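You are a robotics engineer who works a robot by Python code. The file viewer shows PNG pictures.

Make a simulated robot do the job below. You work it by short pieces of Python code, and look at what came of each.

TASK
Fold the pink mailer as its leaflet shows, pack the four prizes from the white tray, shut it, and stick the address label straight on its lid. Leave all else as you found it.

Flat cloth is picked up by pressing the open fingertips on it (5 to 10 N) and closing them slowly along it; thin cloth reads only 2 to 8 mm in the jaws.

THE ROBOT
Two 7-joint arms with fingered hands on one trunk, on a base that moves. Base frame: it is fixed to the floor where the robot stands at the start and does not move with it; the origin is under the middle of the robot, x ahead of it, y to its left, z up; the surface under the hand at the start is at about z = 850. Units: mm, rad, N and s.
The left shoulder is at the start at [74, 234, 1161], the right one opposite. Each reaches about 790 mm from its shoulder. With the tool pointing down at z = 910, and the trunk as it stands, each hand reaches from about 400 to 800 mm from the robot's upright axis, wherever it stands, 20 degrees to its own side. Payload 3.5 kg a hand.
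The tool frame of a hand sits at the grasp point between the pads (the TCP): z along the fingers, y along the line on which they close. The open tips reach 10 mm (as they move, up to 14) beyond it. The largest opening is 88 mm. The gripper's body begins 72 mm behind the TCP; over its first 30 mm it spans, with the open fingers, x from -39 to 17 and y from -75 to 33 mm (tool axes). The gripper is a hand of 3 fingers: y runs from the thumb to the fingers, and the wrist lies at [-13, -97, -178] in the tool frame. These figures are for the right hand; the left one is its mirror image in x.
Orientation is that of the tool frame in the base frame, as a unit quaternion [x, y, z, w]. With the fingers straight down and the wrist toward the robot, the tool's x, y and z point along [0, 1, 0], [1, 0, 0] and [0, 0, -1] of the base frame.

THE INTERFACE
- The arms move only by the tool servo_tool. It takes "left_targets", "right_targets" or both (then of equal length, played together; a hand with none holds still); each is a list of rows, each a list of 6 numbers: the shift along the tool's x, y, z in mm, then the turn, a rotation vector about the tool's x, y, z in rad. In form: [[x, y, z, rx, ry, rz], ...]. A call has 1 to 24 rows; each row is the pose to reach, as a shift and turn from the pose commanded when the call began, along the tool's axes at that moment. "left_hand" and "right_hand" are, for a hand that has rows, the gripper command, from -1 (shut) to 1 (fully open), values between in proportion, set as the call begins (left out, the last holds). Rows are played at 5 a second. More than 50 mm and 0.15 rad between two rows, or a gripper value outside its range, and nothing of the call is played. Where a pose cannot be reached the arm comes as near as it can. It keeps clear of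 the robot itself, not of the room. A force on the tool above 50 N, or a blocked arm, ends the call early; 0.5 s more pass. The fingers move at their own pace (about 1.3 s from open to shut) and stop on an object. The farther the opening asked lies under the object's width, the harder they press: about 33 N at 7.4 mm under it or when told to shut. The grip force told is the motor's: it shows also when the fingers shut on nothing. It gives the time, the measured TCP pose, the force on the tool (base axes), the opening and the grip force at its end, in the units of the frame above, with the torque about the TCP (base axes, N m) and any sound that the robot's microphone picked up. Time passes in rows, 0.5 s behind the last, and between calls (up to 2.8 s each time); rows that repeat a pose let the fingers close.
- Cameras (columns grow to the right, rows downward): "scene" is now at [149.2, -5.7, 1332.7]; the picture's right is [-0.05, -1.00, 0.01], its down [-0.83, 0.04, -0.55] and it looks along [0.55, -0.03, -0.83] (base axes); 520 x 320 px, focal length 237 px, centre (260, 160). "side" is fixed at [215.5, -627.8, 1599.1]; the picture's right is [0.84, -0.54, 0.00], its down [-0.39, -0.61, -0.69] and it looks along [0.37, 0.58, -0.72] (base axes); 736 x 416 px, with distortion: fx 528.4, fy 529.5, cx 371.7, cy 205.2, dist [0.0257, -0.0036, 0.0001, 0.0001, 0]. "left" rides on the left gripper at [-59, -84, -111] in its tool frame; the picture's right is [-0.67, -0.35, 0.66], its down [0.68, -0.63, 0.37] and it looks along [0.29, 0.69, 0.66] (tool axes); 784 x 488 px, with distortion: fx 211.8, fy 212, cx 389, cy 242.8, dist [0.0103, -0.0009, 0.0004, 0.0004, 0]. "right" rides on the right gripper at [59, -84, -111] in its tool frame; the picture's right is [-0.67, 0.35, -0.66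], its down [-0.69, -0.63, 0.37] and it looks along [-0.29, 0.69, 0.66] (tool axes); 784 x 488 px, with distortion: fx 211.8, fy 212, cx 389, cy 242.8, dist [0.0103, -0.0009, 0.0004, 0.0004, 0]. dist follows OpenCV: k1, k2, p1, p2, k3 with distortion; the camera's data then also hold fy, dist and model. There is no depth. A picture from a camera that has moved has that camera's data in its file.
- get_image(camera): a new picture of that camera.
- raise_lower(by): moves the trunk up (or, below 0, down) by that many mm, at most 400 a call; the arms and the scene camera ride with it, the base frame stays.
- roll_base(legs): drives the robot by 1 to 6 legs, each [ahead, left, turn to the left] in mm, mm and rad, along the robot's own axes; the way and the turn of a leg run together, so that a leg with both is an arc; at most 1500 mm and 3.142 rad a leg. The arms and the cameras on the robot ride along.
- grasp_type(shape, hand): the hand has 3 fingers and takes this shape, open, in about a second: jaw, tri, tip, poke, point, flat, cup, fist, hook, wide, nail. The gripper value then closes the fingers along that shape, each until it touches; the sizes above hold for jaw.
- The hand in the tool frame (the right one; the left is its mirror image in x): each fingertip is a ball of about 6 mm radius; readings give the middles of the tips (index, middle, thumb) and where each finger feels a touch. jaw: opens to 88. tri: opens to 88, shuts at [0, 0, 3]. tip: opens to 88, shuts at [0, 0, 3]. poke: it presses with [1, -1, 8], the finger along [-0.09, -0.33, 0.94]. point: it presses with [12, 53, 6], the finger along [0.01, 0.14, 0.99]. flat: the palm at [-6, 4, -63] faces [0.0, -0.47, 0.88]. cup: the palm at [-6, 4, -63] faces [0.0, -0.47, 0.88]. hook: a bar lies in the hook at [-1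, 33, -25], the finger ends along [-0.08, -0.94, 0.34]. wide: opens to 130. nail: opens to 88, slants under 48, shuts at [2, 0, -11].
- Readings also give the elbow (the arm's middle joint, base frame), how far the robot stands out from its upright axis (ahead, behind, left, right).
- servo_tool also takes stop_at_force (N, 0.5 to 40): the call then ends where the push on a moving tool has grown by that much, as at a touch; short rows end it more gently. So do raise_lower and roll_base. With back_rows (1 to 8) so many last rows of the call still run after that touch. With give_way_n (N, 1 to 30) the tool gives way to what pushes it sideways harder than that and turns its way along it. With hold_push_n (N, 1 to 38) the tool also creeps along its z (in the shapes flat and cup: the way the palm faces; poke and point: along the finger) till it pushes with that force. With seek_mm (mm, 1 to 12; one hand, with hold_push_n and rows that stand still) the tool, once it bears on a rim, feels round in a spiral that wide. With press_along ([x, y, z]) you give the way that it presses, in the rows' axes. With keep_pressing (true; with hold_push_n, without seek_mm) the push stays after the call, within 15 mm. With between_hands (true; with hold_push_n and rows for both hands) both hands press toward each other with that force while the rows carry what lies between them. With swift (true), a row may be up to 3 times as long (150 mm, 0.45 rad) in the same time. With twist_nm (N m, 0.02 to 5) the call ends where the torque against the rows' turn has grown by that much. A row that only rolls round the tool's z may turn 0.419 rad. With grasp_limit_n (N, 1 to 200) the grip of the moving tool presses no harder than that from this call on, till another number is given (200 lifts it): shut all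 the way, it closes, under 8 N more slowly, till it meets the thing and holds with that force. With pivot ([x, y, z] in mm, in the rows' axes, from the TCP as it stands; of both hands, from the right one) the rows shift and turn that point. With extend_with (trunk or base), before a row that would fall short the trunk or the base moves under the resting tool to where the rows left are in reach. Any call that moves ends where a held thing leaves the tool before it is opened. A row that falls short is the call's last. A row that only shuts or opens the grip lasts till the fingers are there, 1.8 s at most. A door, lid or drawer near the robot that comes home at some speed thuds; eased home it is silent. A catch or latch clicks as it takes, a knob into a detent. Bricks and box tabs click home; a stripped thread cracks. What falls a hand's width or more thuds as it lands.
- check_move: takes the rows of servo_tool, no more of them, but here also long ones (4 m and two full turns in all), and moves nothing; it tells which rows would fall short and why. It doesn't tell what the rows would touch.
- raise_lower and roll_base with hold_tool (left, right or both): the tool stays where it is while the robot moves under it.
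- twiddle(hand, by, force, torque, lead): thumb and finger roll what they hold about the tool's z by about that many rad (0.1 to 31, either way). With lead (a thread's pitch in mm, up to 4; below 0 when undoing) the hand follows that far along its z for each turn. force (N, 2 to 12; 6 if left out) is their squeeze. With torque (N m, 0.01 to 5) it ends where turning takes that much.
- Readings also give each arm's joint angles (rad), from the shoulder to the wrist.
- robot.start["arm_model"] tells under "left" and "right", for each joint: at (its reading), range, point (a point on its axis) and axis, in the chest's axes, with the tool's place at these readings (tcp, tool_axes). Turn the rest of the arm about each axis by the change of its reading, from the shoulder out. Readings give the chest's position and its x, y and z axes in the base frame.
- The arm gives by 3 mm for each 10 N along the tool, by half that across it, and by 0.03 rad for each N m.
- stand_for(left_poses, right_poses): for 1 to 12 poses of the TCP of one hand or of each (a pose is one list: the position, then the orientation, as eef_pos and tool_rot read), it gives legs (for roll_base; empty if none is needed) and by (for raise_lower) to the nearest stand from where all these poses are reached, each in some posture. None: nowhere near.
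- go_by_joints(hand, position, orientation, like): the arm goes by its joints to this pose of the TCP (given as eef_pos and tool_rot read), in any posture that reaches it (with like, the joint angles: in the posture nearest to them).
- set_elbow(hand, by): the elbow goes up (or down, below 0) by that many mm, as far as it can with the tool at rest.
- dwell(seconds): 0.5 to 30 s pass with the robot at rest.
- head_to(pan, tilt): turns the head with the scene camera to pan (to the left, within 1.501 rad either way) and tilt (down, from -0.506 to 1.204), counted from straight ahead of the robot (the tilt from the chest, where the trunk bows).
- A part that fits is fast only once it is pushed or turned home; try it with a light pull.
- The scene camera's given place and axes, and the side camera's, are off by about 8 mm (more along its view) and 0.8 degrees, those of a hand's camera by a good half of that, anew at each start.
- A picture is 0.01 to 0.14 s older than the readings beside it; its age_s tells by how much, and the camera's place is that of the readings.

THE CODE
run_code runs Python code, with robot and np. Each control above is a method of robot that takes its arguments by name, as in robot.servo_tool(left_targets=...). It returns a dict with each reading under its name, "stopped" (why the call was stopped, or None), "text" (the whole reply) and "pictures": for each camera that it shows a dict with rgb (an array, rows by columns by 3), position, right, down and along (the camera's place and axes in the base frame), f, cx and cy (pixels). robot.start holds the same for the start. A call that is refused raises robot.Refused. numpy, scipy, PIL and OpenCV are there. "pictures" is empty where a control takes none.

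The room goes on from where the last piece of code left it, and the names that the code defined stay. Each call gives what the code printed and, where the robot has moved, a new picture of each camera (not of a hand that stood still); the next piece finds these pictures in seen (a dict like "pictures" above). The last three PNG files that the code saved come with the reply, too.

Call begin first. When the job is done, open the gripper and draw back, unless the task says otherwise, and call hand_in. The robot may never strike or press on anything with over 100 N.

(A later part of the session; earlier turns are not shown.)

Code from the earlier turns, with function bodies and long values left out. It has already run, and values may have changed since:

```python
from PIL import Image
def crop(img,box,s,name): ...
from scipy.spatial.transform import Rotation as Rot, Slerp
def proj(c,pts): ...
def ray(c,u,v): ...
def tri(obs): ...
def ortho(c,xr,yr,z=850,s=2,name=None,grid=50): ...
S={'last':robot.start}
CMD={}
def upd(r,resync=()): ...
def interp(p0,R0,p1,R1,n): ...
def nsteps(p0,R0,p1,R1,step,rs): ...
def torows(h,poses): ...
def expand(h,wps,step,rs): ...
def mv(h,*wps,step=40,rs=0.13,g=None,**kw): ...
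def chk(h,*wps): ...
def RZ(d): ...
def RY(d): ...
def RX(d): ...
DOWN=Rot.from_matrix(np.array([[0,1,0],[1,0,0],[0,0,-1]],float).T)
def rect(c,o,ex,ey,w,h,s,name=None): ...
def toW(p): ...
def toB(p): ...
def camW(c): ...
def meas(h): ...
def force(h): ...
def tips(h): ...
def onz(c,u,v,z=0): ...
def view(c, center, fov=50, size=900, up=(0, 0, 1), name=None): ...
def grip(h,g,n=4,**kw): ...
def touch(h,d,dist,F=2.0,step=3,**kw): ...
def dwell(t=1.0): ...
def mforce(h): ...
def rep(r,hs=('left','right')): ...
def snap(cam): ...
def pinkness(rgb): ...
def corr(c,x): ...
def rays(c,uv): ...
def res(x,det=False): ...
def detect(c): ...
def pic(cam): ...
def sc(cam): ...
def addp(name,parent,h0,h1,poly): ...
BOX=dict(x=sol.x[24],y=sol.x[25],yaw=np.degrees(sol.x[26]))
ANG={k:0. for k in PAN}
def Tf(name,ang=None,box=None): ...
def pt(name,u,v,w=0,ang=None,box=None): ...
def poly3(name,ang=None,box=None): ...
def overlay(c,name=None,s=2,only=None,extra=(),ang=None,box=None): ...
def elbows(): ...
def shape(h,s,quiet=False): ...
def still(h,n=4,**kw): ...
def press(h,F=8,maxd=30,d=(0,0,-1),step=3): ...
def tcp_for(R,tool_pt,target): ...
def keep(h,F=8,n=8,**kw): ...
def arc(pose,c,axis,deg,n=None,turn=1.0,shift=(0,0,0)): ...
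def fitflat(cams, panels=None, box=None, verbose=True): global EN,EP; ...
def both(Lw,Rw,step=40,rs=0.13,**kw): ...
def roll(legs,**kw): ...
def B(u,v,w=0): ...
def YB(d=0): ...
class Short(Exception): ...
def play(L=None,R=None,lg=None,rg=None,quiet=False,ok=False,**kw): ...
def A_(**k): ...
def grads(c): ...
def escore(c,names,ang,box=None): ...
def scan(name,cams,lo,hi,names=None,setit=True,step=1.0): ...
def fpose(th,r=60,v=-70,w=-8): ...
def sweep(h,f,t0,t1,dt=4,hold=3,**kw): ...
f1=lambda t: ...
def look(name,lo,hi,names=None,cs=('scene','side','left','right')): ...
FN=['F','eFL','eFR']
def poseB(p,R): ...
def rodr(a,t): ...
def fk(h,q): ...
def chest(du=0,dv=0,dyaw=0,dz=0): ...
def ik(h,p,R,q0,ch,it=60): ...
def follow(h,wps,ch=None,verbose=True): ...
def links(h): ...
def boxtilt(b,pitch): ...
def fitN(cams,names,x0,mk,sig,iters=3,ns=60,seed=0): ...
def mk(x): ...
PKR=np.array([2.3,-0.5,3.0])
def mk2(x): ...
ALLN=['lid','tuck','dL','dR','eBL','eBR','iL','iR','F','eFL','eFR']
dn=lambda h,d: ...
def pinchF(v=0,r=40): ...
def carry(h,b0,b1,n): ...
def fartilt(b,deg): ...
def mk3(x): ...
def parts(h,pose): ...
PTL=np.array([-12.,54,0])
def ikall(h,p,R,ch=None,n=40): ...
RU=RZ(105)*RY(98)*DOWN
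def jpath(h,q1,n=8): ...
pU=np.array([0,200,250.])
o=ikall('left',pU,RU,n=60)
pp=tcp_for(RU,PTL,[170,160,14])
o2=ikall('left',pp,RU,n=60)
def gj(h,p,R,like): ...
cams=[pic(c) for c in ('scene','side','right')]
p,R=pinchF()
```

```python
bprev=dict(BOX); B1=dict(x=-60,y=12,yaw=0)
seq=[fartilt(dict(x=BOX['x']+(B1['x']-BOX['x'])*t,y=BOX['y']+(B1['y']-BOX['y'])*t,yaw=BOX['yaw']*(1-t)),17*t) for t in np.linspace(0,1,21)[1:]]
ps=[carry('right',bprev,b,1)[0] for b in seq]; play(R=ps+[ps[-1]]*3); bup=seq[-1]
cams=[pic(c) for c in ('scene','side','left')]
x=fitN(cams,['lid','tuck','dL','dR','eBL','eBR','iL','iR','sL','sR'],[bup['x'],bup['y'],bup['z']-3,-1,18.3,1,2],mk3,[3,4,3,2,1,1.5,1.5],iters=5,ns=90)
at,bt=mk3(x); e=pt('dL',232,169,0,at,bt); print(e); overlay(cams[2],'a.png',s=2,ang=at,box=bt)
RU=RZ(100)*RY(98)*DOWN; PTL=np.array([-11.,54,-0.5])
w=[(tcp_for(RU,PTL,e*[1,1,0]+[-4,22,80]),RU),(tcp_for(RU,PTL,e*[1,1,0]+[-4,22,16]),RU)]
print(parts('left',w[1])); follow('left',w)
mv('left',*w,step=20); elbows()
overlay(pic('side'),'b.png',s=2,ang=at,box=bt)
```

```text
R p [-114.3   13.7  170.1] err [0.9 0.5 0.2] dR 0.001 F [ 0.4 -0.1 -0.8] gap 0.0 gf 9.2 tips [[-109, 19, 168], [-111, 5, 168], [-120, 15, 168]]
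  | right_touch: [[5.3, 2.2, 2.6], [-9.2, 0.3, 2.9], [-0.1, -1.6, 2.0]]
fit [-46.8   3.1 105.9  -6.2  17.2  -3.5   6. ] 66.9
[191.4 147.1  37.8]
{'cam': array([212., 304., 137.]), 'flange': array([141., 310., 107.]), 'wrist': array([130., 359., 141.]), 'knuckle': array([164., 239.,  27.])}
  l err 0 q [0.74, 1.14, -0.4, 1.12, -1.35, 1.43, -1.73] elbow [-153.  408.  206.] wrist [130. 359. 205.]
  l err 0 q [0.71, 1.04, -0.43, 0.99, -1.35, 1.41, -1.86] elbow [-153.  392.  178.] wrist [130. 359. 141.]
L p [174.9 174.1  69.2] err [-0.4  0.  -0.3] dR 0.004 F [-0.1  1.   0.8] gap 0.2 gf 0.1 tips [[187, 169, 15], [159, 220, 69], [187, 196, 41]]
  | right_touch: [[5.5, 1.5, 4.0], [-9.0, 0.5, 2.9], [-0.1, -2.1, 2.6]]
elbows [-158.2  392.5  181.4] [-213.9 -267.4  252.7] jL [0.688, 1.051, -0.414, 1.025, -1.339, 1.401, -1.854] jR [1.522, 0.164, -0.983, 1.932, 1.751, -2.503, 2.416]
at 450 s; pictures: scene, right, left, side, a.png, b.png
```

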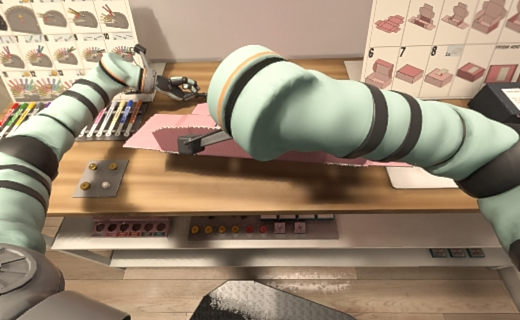

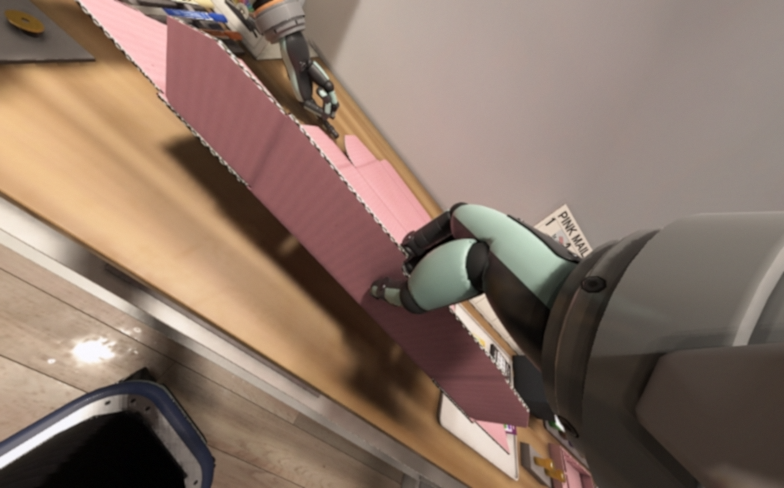

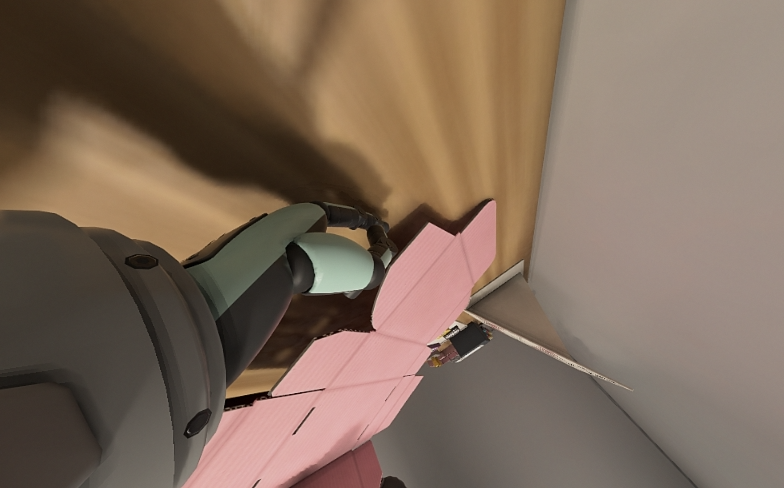

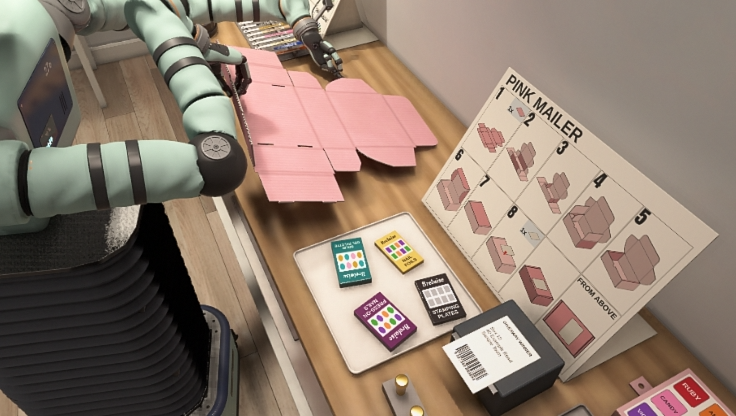

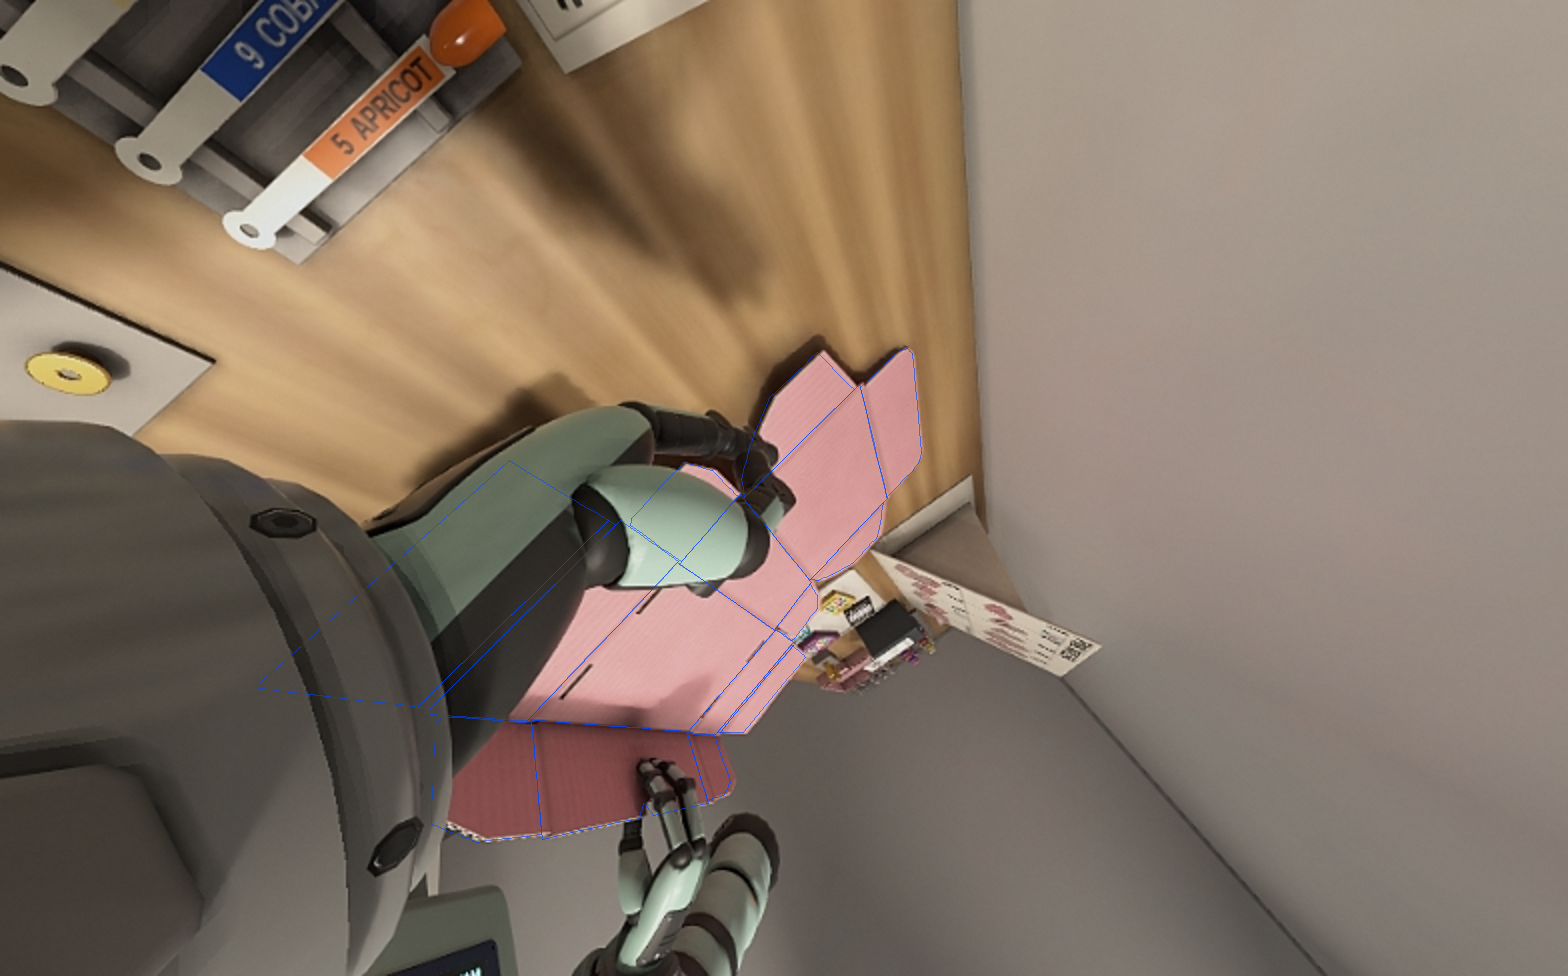

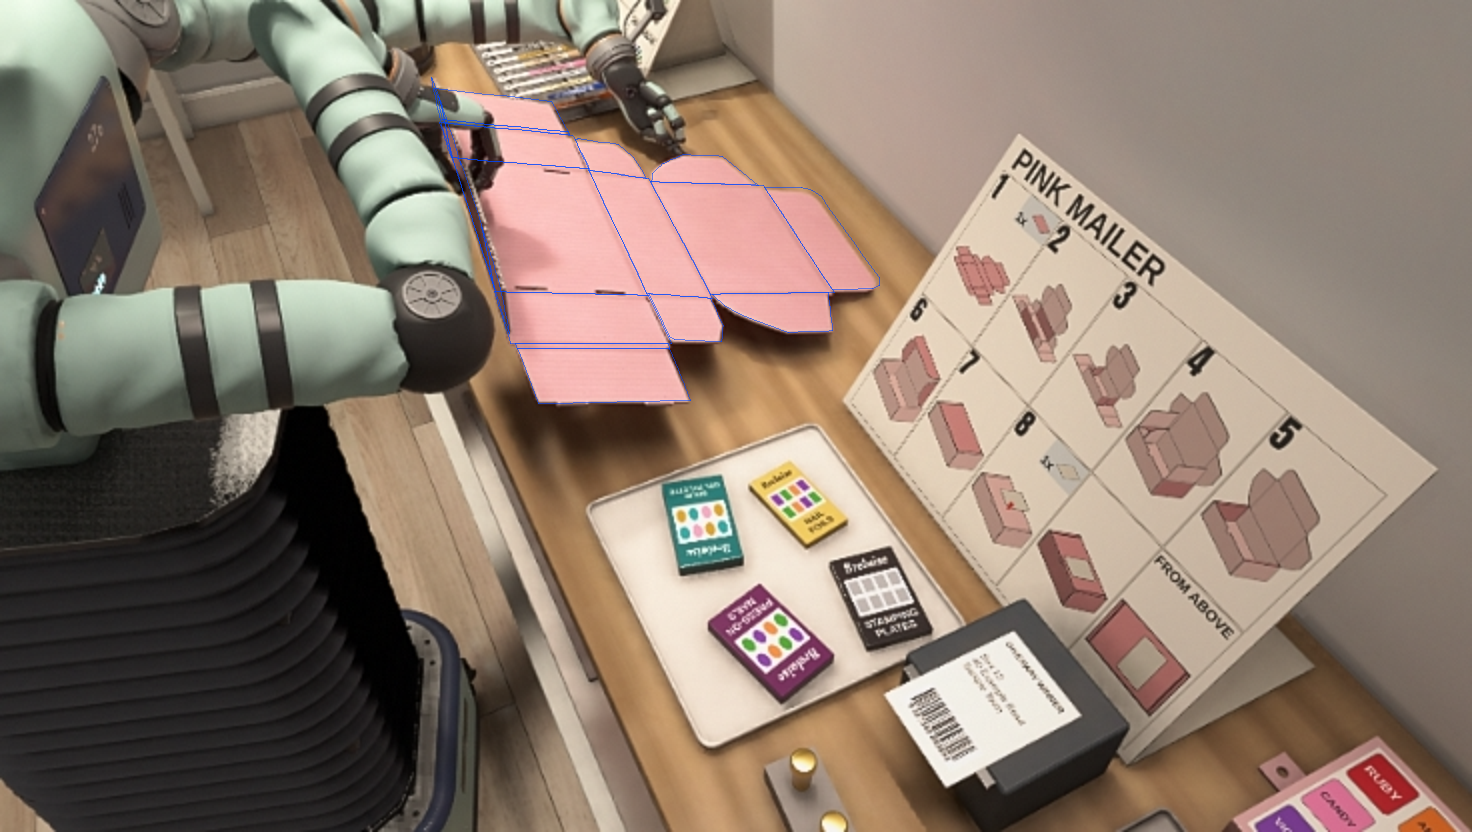

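```python
p,R=CMD['right']; mv('right',(p,RZ(-6)*R),rs=0.03,quiet=True)
RU=RZ(92)*RY(98)*DOWN
mv('left',(tcp_for(RU,PTL,[e[0]-2,e[1]-16,17]),RU),step=5)
bup=dict(bt); h0=pt('floor',-74,0,0,box=bt); print('hinge',h0)
yaw=bt['yaw']; dirx=RZ(yaw).apply([1,0,0]); axy=RZ(yaw).apply([0,1,0]); far=pt('tuck',358,0,0,at,bt)*[1,1,0]
a0=np.degrees(np.arcsin(h0[2]/np.linalg.norm(far-h0))); print(a0)
def lower(deg,n):
    ps=arc(CMD['right'],far,axy,-deg,n=n); play(R=ps+[ps[-1]]*2); print(S['last'].get('left_touch'))
ims=[]
for dg in (7,5):
    lower(dg,6); ims.append(np.array(Image.fromarray(pic('left')['rgb']).crop((320,160,520,340)).resize((800,720),Image.LANCZOS)))
Image.fromarray(np.hstack(ims)).save('a.png')
```

```text
L p [176.6 135.6  68.5] err [-1.6 -2.2 -2. ] dR 0.004 F [-0.3 -0.1  0. ] gap 0.2 gf 0.2 tips [[188, 129, 15], [167, 183, 68], [191, 155, 40]]
  | right_touch: [[4.8, -0.3, 2.8], [-9.1, -0.5, 2.5], [0.8, -3.2, 2.7]]
hinge [-117.1   10.8  128.8]
17.279973499893877
R p [-130.9   15.3  117.5] err [ 1.2 -0.6 -1. ] dR 0.007 F [-0.4  0.2 -0.5] gap 0.2 gf 8.9 tips [[-126, 20, 115], [-127, 5, 114], [-138, 16, 115]]
  | right_touch: [[5.0, 1.5, 2.9], [-8.7, 0.4, 2.3], [-0.3, -3.3, 2.9]]
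None
R p [-140.1   16.4   80.4] err [ 0.  -0.2  0.1] dR 0.003 F [ 0.2  0.4 -0.4] gap 0.8 gf 9.1 tips [[-134, 22, 80], [-135, 7, 79], [-145, 18, 77]]
  | right_touch: [[6.5, 0.2, 2.3], [-8.8, -0.1, 3.2], [0.9, -1.8, 1.7]]
None
at 457 s; pictures: scene, right, left, side, a.png
```

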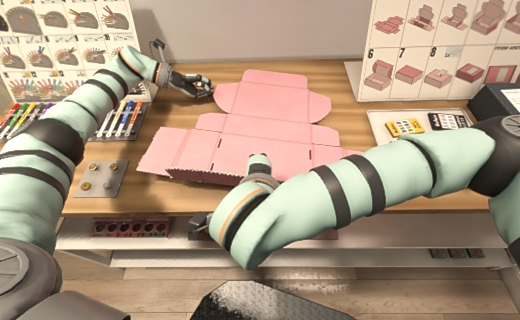

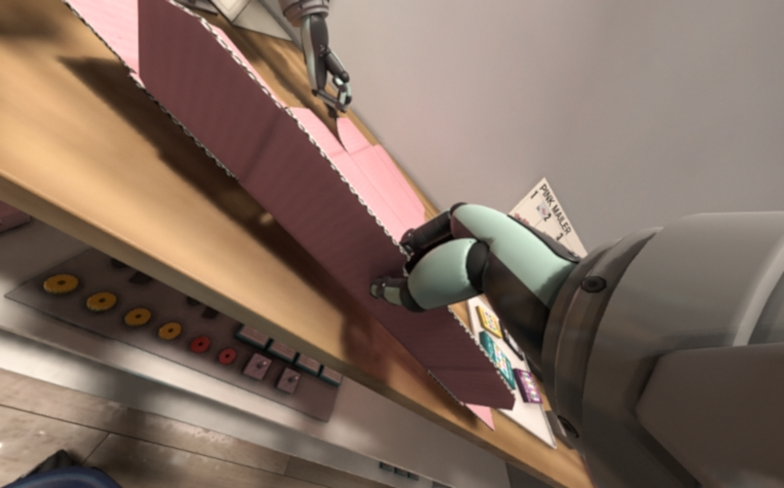

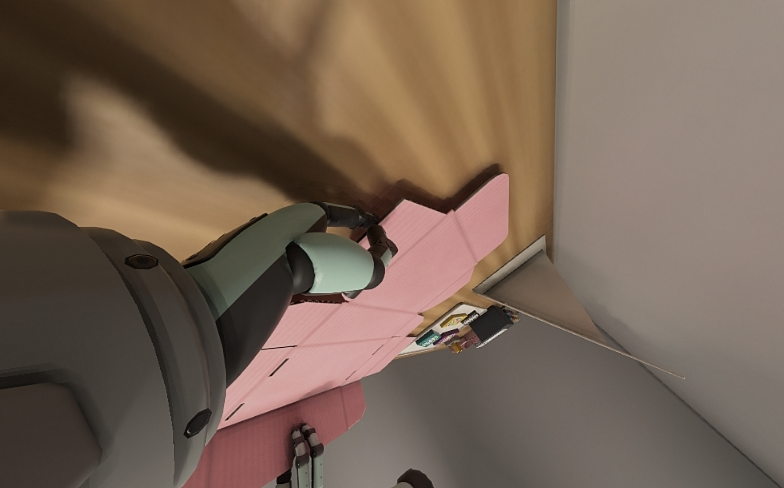

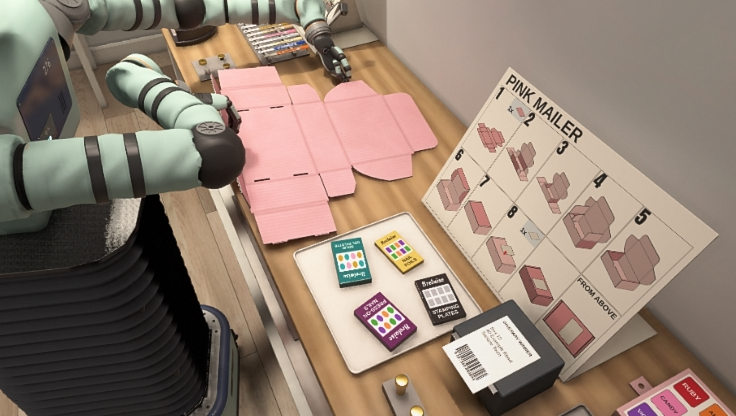

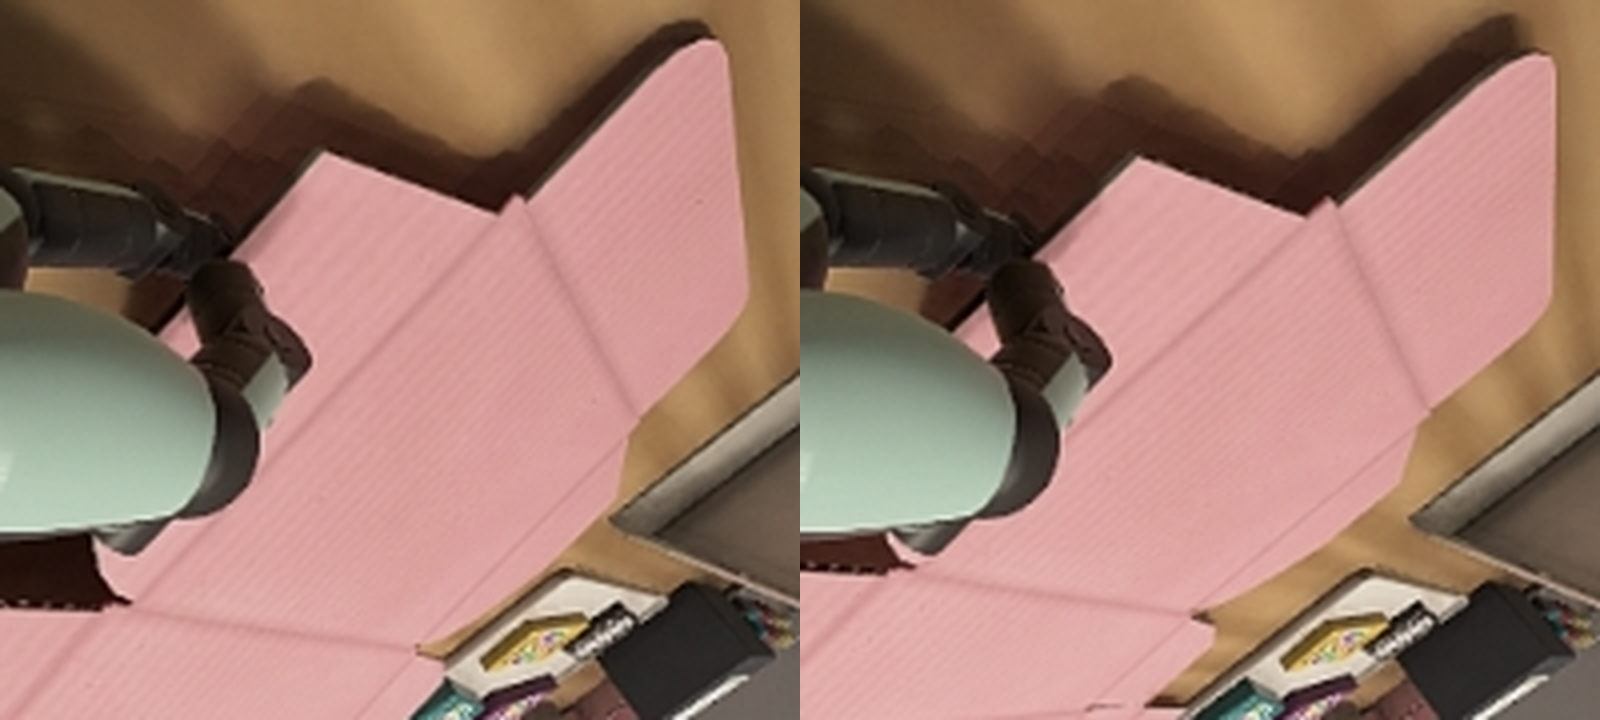

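```python
lower(4.9,5)
grip('right',-0.3,6,ok=True)
p,R=CMD['right']; mv('right',(p-R.apply([0,0,65]),R),step=20,quiet=True)
shape('right','poke',1)
cams=[pic(c) for c in ('scene','side','left','right')]
x=fitN(cams,ALLN,[-59,3,-6,3,1,-1,68,3],mk2,[3,3,1,1.5,1.5,1,5,2],iters=4,ns=70)
BOX.update(x=x[0],y=x[1],yaw=x[2]); ANG['F']=x[6]
Rr=YB(25)*DOWN
mv('right',(tcp_for(Rr,PKR,B(-15,15,110)),Rr),(tcp_for(Rr,PKR,B(-15,15,25)),Rr),step=25)
touch('right',[0,0,-1],25,F=2,step=2); keep('right',18)
cams=[pic(c) for c in ('scene','side','left','right')]
x=fitN(cams,ALLN,np.r_[x[:3],5,1,0,x[6],3],mk2,[2,2,.5,1.5,1.5,0,4,2],iters=4,ns=70)
at,bt=mk2(x); overlay(cams[2],'a.png',s=2,ang=at,box=bt); rep(S['last'],['left'])
```

```text
R p [-145.6   16.2   43.2] err [-0.2 -0.9  0.6] dR 0.003 F [-0.7 -0.1 -0.3] gap 0.0 gf 9.1 tips [[-140, 21, 42], [-142, 5, 41], [-152, 16, 38]]
  | left_touch: [[-10.1, 44.4, -17.1], -, -] | right_touch: [[6.2, 0.8, 2.6], [-10.6, -0.1, 2.9], [-0.2, -1.8, 2.8]]
[[-10.1, 44.4, -17.1], None, None]
R p [-146.9   16.6   42.5] err [-1.4 -0.2 -0.4] dR 0.003 F [-0.1 -0.1  0.2] gap 28.4 gf 0.0 tips [[-126, 20, 45], [-126, 6, 46], [-168, 19, 33]]
  | left_touch: [[-8.9, 43.7, -15.8], -, -]
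fit [-60.4   5.   -6.9   1.1   0.8  -3.3  74.5   5.9] 109.2
R p [-70.8  18.2  30.1] err [ 1.5 -1.5  2.1] dR 0.007 F [-0.2 -0.3  0.5] gap 0.2 gf 0.1 tips [[-72, 20, 28], [-71, 9, 68], [-75, 22, 64]]
  | left_touch: [[-10.7, 44.8, -14.8], -, -]
R p [-70.4  19.8  12.3] err [1.3 0.7 8.5] dR 0.004 F [-0.3 -0.1  0.3] gap 0.2 gf 0.1 tips [[-71, 22, 10], [-71, 11, 50], [-75, 24, 46]]
  | left_touch: [[-10.7, 44.4, -14.8], -, -] | right_touch: [[4.5, 3.5, 9.7], -, -] | stopped in row 11 (right hand): the force on the tool changed by as much as was asked; the commanded pose now lies on the row's line, as far along as the tool got
R p [-73.   20.2  11.3] err [-2.6  0.4 -1. ] dR 0.009 F [ 3.5  2.  15.8] gap 0.2 gf 0.0 tips [[-72, 23, 8], [-74, 11, 49], [-78, 24, 45]]
  | left_touch: [[-11.0, 47.5, 1.4], -, -] | right_still pressing with: 18 | right_touch: [[4.0, 5.2, 8.3], -, -]
fit [-61.    3.1  -6.5   6.2   1.9   0.   73.4   4.6] 99.1
L p [177.1 135.9  70. ] err [-0.5 -0.9  0.3] dR 0.002 F [ 0.2 -0.  -0.9] gap 80.5 gf 0.0 tips [[190, 129, 19], [168, 183, 70], [192, 156, 42]]
  | left_touch: [[-11.0, 47.5, 1.4], -, -] | right_still pressing with: 18 | right_touch: [[4.0, 5.2, 8.3], -, -]
at 472 s; pictures: scene, right, left, side, a.png
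```

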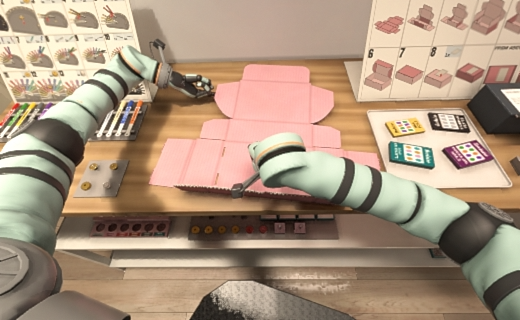

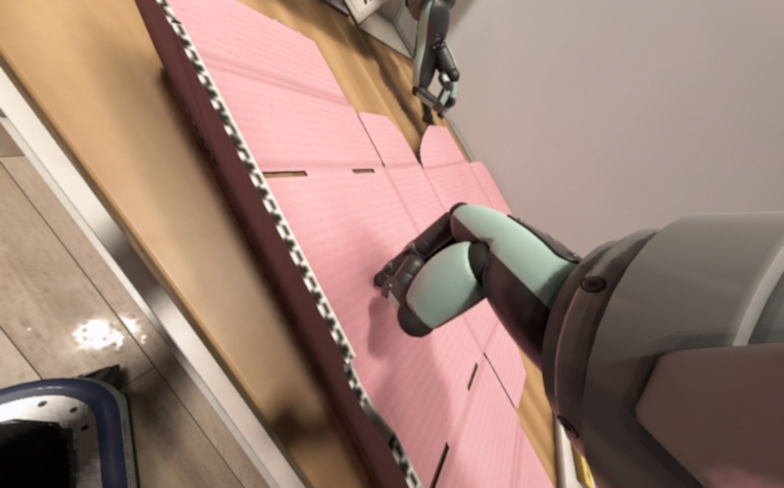

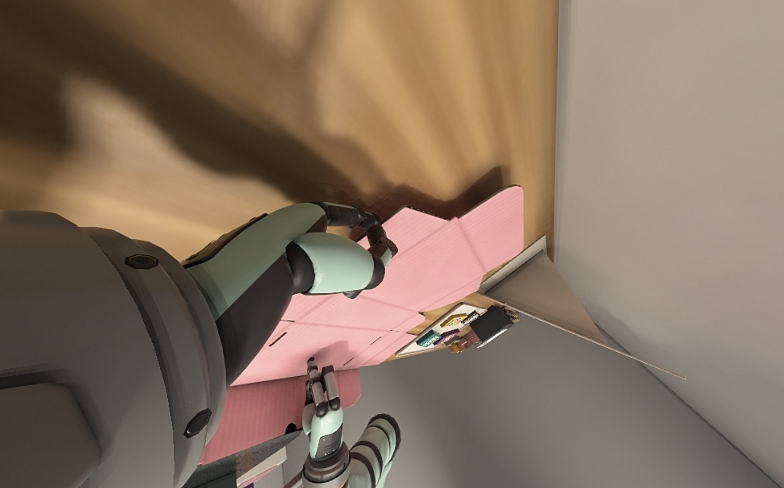

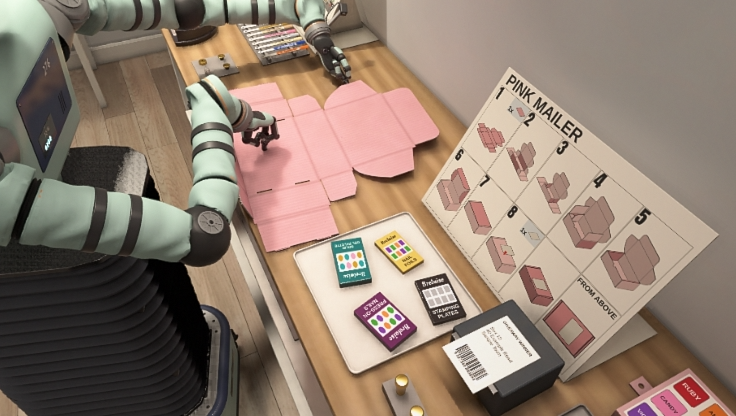

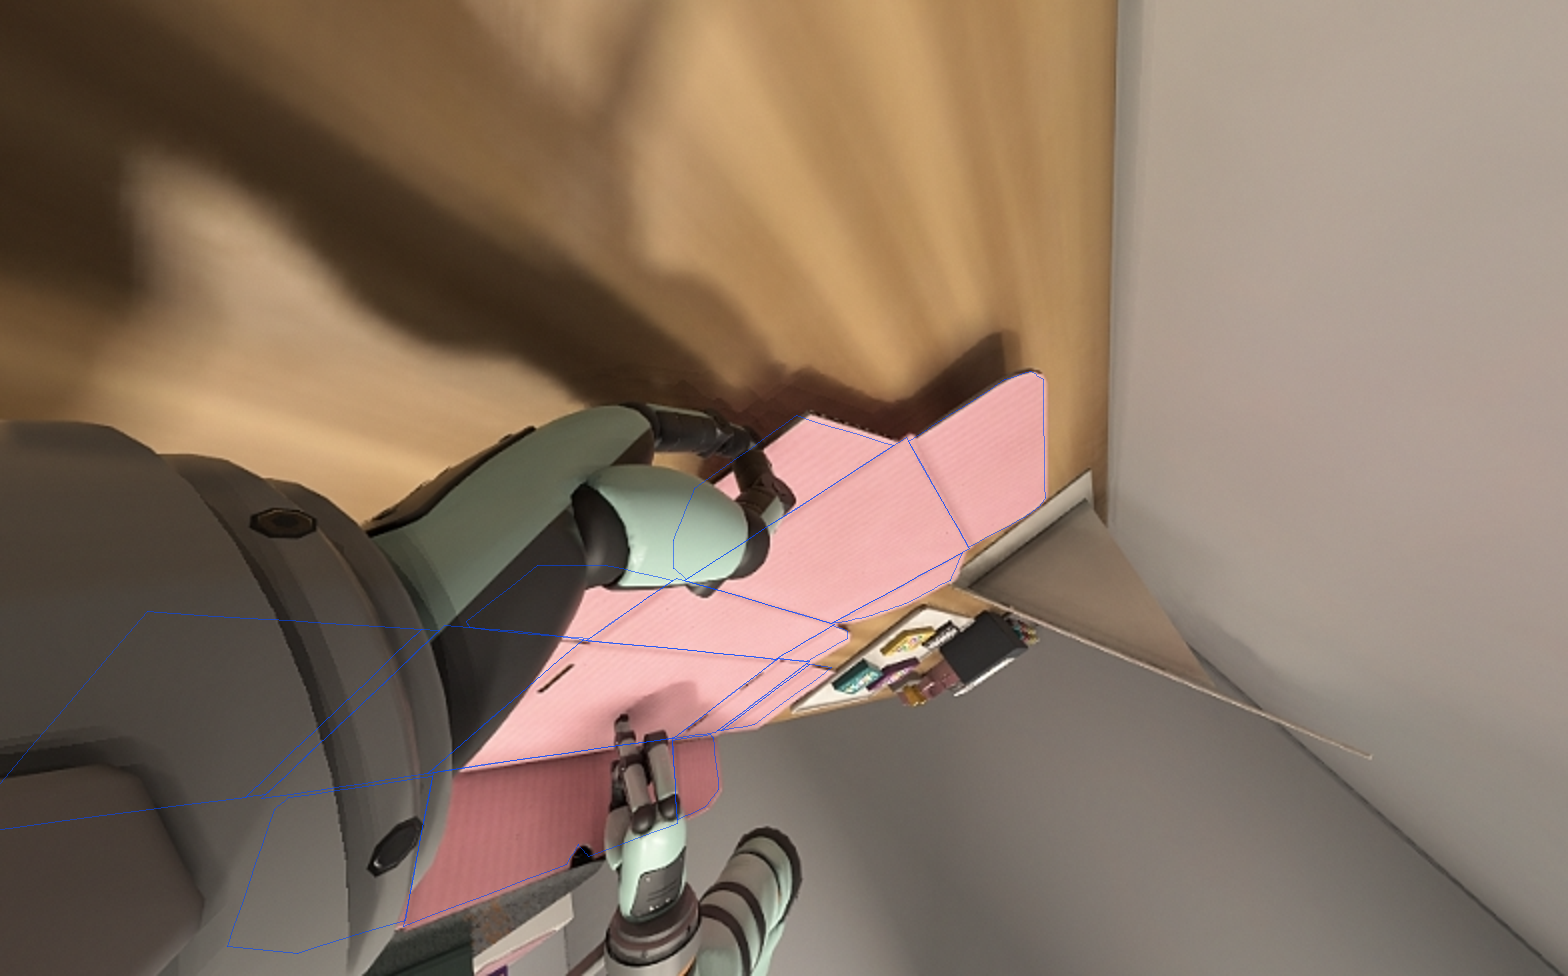

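```python
BOX.update(x=x[0],y=x[1],yaw=x[2]); ANG['F']=x[6]
tip0=CMD['left'][0]+CMD['left'][1].apply(PTL); Rl0=CMD['left'][1]
loc=np.linalg.inv(Tf('floor'))@np.r_[tip0,1]; print(loc)
rB=np.hypot(loc[0]-74,loc[2]); th0=np.degrees(np.arctan2(loc[2],loc[0]-74)); axy=YB().apply([0,1,0])
def bpose(th):
    r=np.interp(th,[th0,40],[rB,156]); v=np.interp(th,[th0,40],[loc[1],152])
    R=Rot.from_rotvec(-axy*np.radians(np.interp(th,[th0,30,130],[0,5,50])))*Rl0
    return tcp_for(R,PTL,pt('floor',74+r*np.cos(np.radians(th)),v,r*np.sin(np.radians(th)))),R
follow('left',[bpose(t) for t in (30,60,90,120,140)])
BN=['B','eBL','eBR']
def fitback(cams,b0,l0=12,d0=12):
    mkb=lambda x:(A_(B=x[0],lid=x[1],dL=x[2]),dict(BOX,x=x[3],y=x[4],yaw=x[5]))
    x=fitN(cams,['B','eBL','eBR','lid','tuck','dL','dR','iL','iR','sL','sR'],[b0,l0,d0,BOX['x'],BOX['y'],BOX['yaw']],mkb,[5,5,5,1.5,1.5,.7],iters=4,ns=70)
    ANG.update(B=x[0],lid=x[1],dL=x[2]); BOX.update(x=x[3],y=x[4],yaw=x[5]); return x
sweep('left',bpose,th0,35,dt=2.5); sweep('left',bpose,35,65,dt=2.5)
cams=[pic(c) for c in ('scene','side','right')]; fitback(cams,52)
overlay(cams[1],'a.png',s=2)
```

```text
[233.6 154.8  15.2   1. ]
  l err 0 q [0.73, 1.11, -0.41, 1.2, -1.35, 1.43, -1.82] elbow [-153.  403.  199.] wrist [124. 328. 199.]
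  l err 0 q [0.38, 1.26, -0.13, 1.67, -1.24, 1.15, -1.73] elbow [-216.  463.  209.] wrist [ 40. 337. 238.]
  l err 0 q [-0.11, 1.26, 0.25, 2.04, -1.18, 0.91, -1.8] elbow [-300.  501.  206.] wrist [-58. 348. 235.]
  l err 0 q [-0.45, 1.0, 0.4, 2.28, -1.23, 0.84, -2.1] elbow [-401.  498.  164.] wrist [-151.  358.  186.]
  l err 0 q [-0.58, 0.83, 0.36, 2.32, -1.25, 0.87, -2.37] elbow [-459.  479.  145.] wrist [-196.  364.  141.]
L p [138.3 138.7 141.7] err [-1.3 -0.1 -0.8] dR 0.008 F [ 1.1  0.7 -1.9] gap 0.0 gf 0.0 tips [[156, 131, 92], [129, 186, 140], [157, 158, 115]]
  | left_touch: [[-8.8, 48.7, 1.5], -, -] | right_still pressing with: 18 | right_touch: [[4.4, 1.6, 8.2], -, -]
L p [ 64.8 146.  188.2] err [-1.3 -0.9 -0.1] dR 0.005 F [ 1.3  0.4 -1.3] gap 80.5 gf 0.1 tips [[93, 139, 145], [56, 193, 183], [89, 165, 166]]
  | left_touch: [[-7.8, 49.0, 0.9], -, -] | right_still pressing with: 18 | right_touch: [[4.4, 4.4, 8.8], -, -]
fit [ 54.   10.8  13.6 -67.3   3.2  -6.7] 76.5
at 479 s; pictures: scene, left, side, a.png
```

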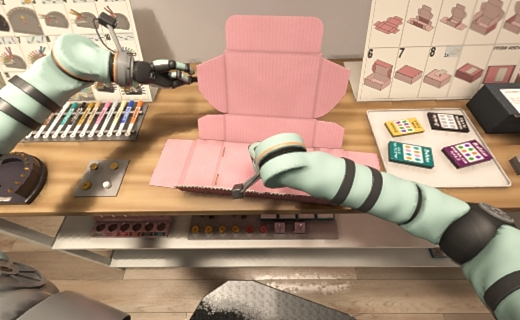

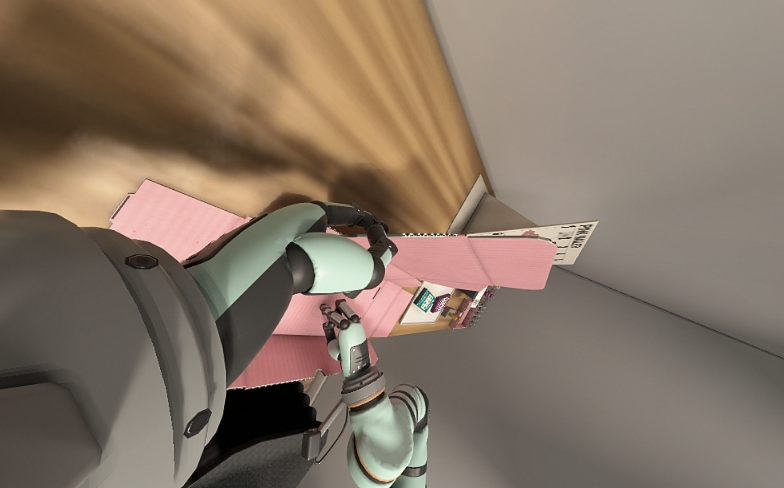

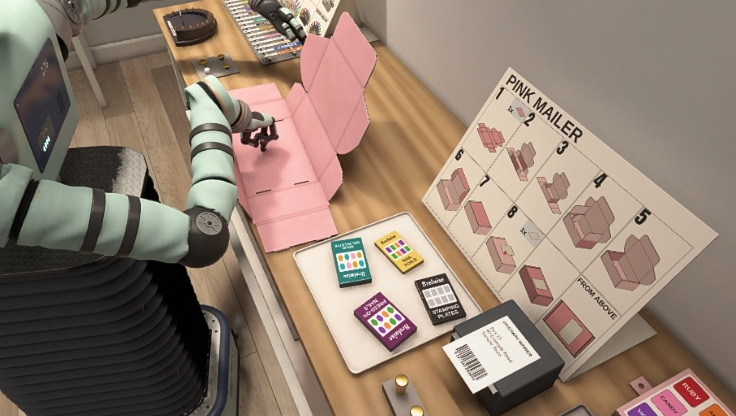

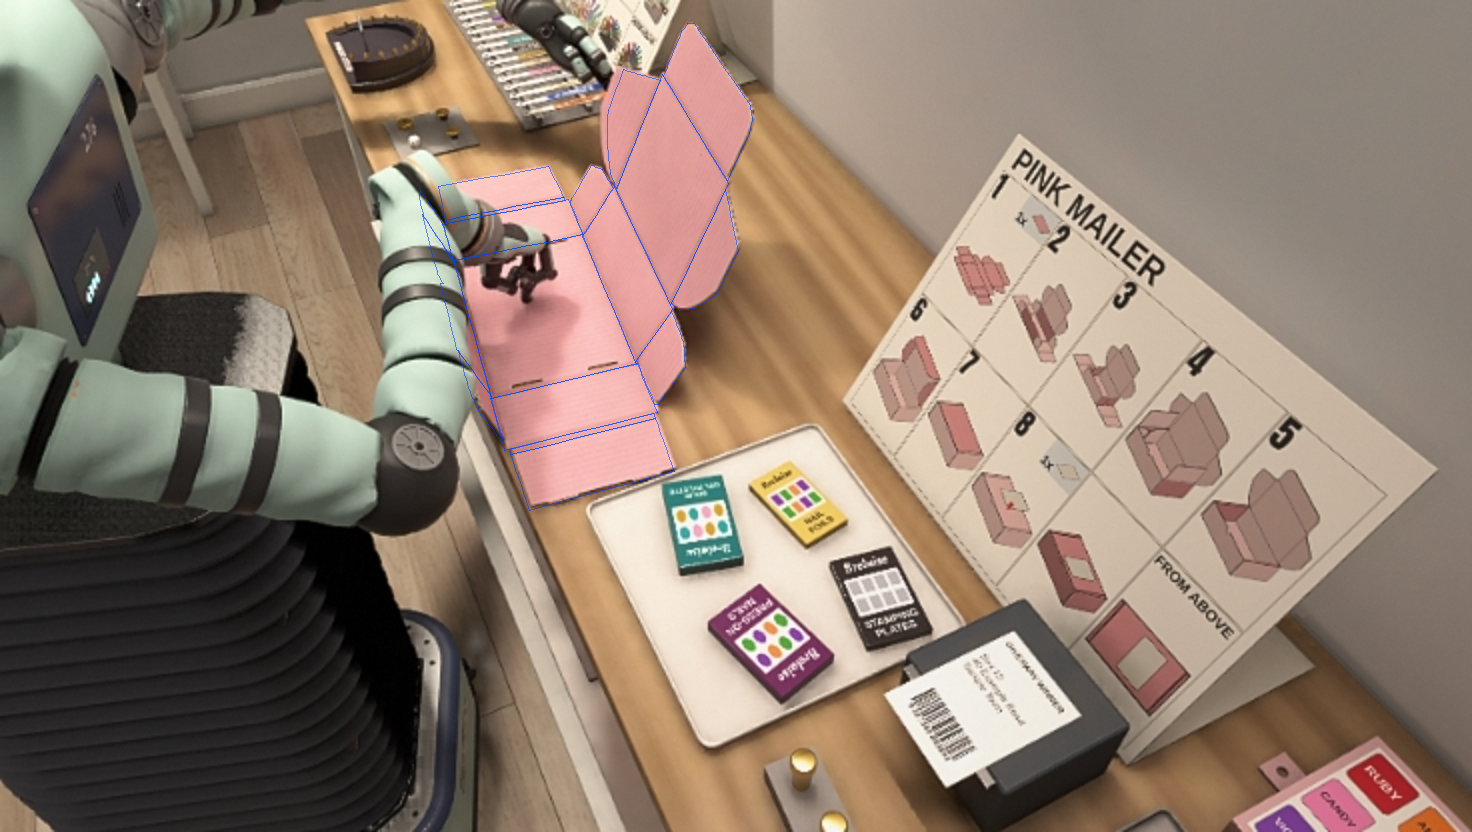

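```python
sweep('left',bpose,65,95,dt=2.5)
cams=[pic(c) for c in ('scene','side','right')]; fitback(cams,85)
sweep('left',bpose,95,118,dt=2.5); rep(S['last'],['right'])
cams=[pic(c) for c in ('scene','side','right','left')]; fitback(cams,107)
overlay(cams[1],'a.png',s=2); elbows()
```

```text
L p [-31.5 155.1 194.1] err [-2.8 -1.9  0.1] dR 0.007 F [1.5 0.7 0.2] gap 80.5 gf 0.0 tips [[7, 146, 158], [-39, 202, 186], [-3, 173, 178]]
  | left_touch: [[-6.2, 50.4, 0.8], -, -] | right_still pressing with: 18 | right_touch: [[4.2, 4.7, 9.4], -, -]
fit [ 85.7  11.4  21.3 -67.8   2.5  -6.6] 81.4
L p [-95.1 164.9 167.6] err [-0.4  1.  -1. ] dR 0.005 F [1.  0.7 0.1] gap 0.0 gf 0.1 tips [[-51, 154, 141], [-100, 212, 157], [-64, 183, 157]]
  | left_touch: [[-7.6, 51.1, 1.8], -, -] | right_still pressing with: 18 | right_touch: [[3.7, 4.2, 8.7], -, -]
R p [-75.5  18.9  10.8] err [-2.6 -1.3 -0.5] dR 0.003 F [-3.6 -2.  20. ] gap 0.2 gf 0.0 tips [[-75, 22, 8], [-76, 10, 49], [-80, 23, 45]]
  | left_touch: [[-7.6, 51.1, 1.8], -, -] | right_still pressing with: 18 | right_touch: [[3.7, 4.2, 8.7], -, -]
fit [108.5   9.7  13.1 -67.4   3.   -6.3] 86.4
elbows [-401.6  490.9  158.3] [-261.3 -291.1  141.4] jL [-0.433, 0.976, 0.428, 2.288, -1.285, 0.888, -2.061] jR [1.141, 0.173, -1.134, 1.735, 0.983, -1.71, 1.496]
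at 487 s; pictures: scene, left, side, a.png
```

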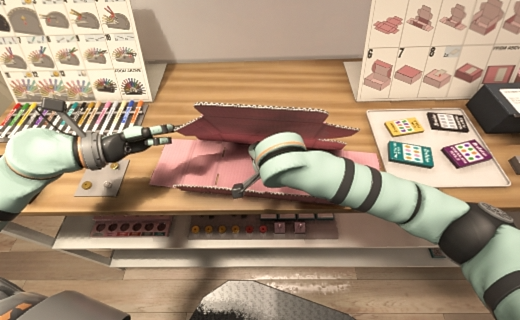

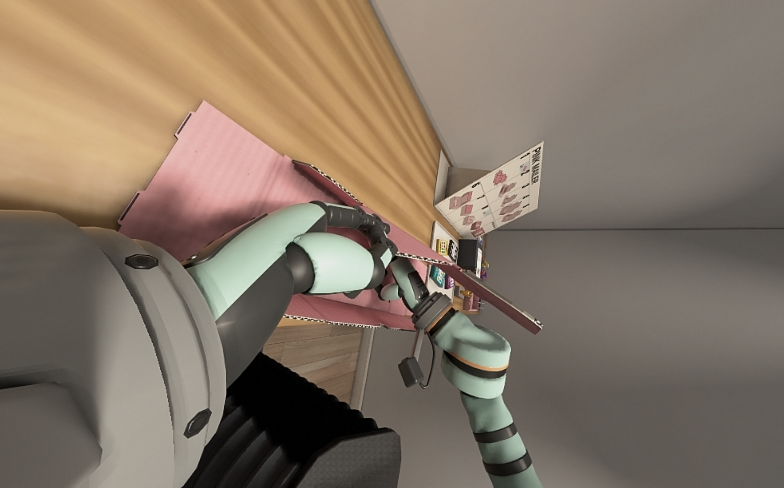

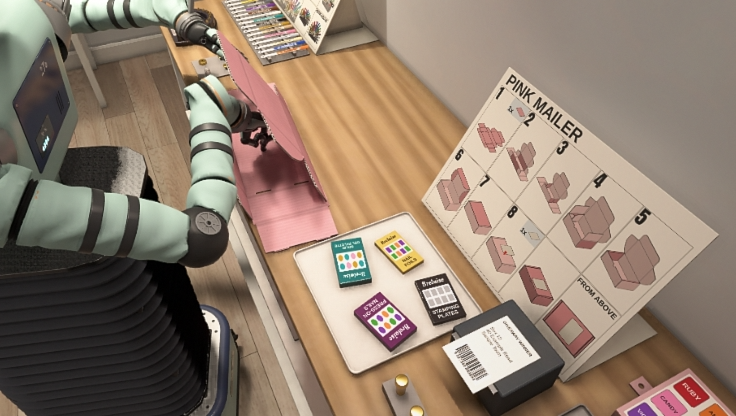

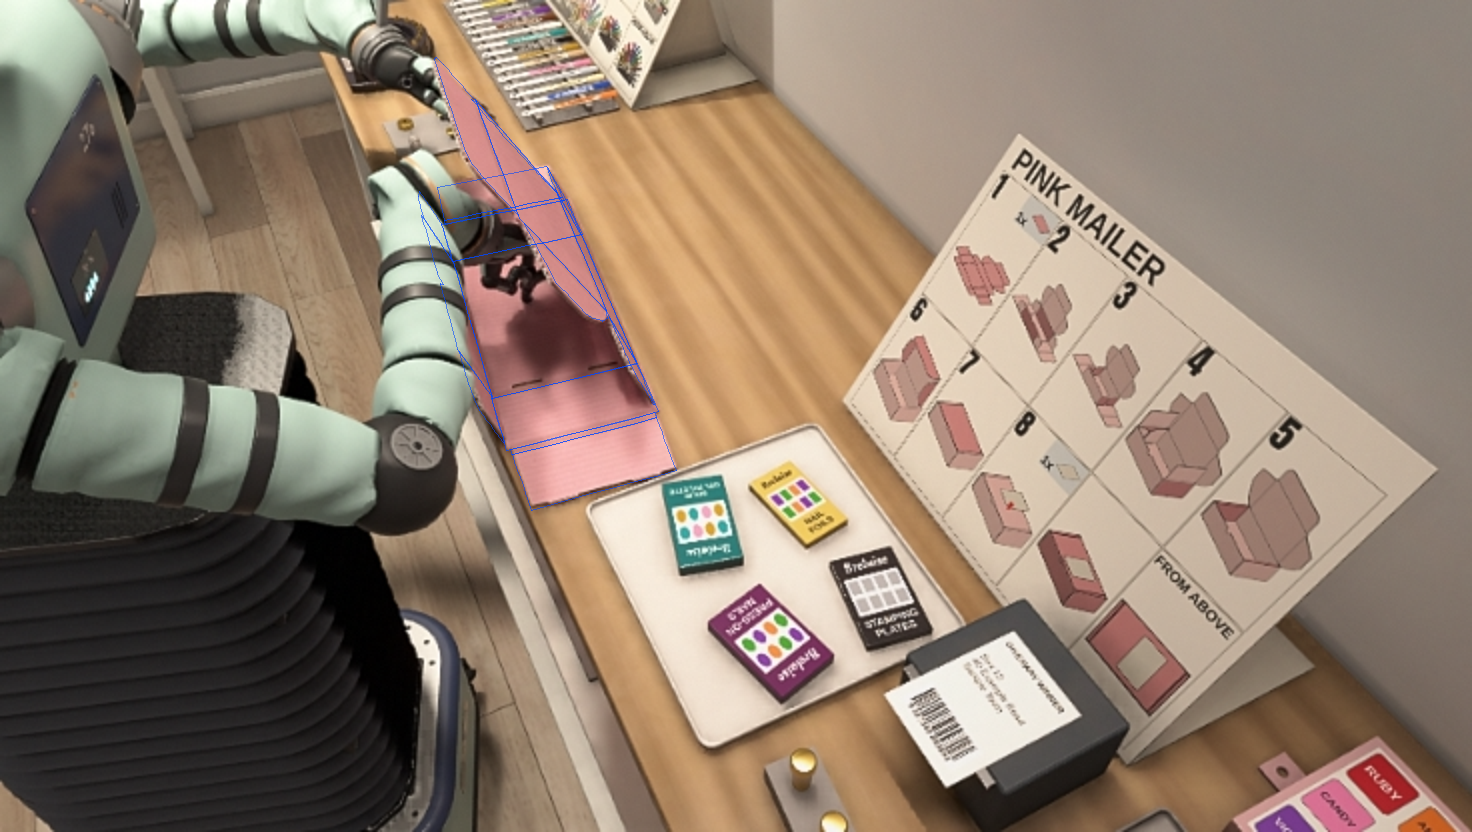

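```python
sweep('left',bpose,118,66,dt=4)
cams=[pic(c) for c in ('scene','side','right')]; fitback(cams,76,0,0)
p,R=CMD['right']; mv('right',(p+[0,0,12],R),step=6,quiet=True)
Rr=YB(8)*RY(-14)*DOWN
w=(tcp_for(Rr,PKR,B(-32,30,20)),Rr); follow('right',[w]); mv('right',w,step=10)
touch('right',[0,0,-1],25,F=2,step=2,quiet=True); keep('right',16,press_along=dn('right',[0,0,-1]))
sweep('left',bpose,66,122,dt=4,quiet=True); sweep('left',bpose,122,134,dt=2.5); rep(S['last'],['right'])
cams=[pic(c) for c in ('scene','side','right','left')]; fitback(cams,123,10,13)
overlay(cams[1],'a.png',s=2); overlay(cams[3],'b.png',s=2)
```

```text
L p [ 57.6 147.4 189.6] err [ 1.3 -0.4  0.4] dR 0.005 F [0.5 0.2 0. ] gap 80.2 gf 0.1 tips [[86, 139, 145], [50, 195, 184], [82, 166, 168]]
  | right_still pressing with: 18 | right_touch: [[4.1, 3.5, 9.4], -, -]
fit [ 74.4  -0.1   7.2 -66.9   5.5  -6.6] 74.5
  r err 0 q [1.04, 0.06, -1.23, 1.84, 0.69, -2.04, 1.96] elbow [-281. -256.  109.] wrist [-232.   21.  172.]
R p [-96.7  33.6  19.2] err [-1.3 -3.1 -3.8] dR 0.013 F [ 0.7  0.1 -0.4] gap 0.2 gf 0.0 tips [[-95, 35, 16], [-108, 25, 55], [-108, 38, 52]]
  | right_touch: [-, -, [2.5, -45.9, -43.7]]
R p [-97.2  35.5  10.3] err [-1.   0.6  0.4] dR 0.008 F [-0.4 -0.3 15.5] gap 0.2 gf 0.0 tips [[-97, 38, 8], [-109, 27, 46], [-108, 40, 43]]
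  | right_still pressing with: 16 | right_touch: [[4.1, 3.6, 9.2], -, [1.6, -45.0, -43.6]]
L p [-131.2  170.5  138.8] err [ 0.1 -0.7  0.2] dR 0.007 F [ 0.9 -0.2  0.7] gap 80.2 gf 0.1 tips [[-85, 160, 115], [-135, 217, 127], [-99, 188, 130]]
  | left_touch: [[-6.7, 51.7, 1.0], -, -] | right_still pressing with: 16 | right_touch: [[4.3, 3.1, 9.0], -, [1.5, -46.2, -42.9]]
R p [-97.2  35.5  10.4] err [-0.   0.1  0.1] dR 0.000 F [-1.2 -0.4 16.4] gap 0.2 gf 0.1 tips [[-96, 38, 8], [-109, 27, 47], [-108, 40, 43]]
  | left_touch: [[-6.7, 51.7, 1.0], -, -] | right_still pressing with: 16 | right_touch: [[4.3, 3.1, 9.0], -, [1.5, -46.2, -42.9]]
fit [124.9   7.3  21.  -68.8   3.6  -6.6] 106.4
at 502 s; pictures: scene, right, left, side, a.png, b.png
```

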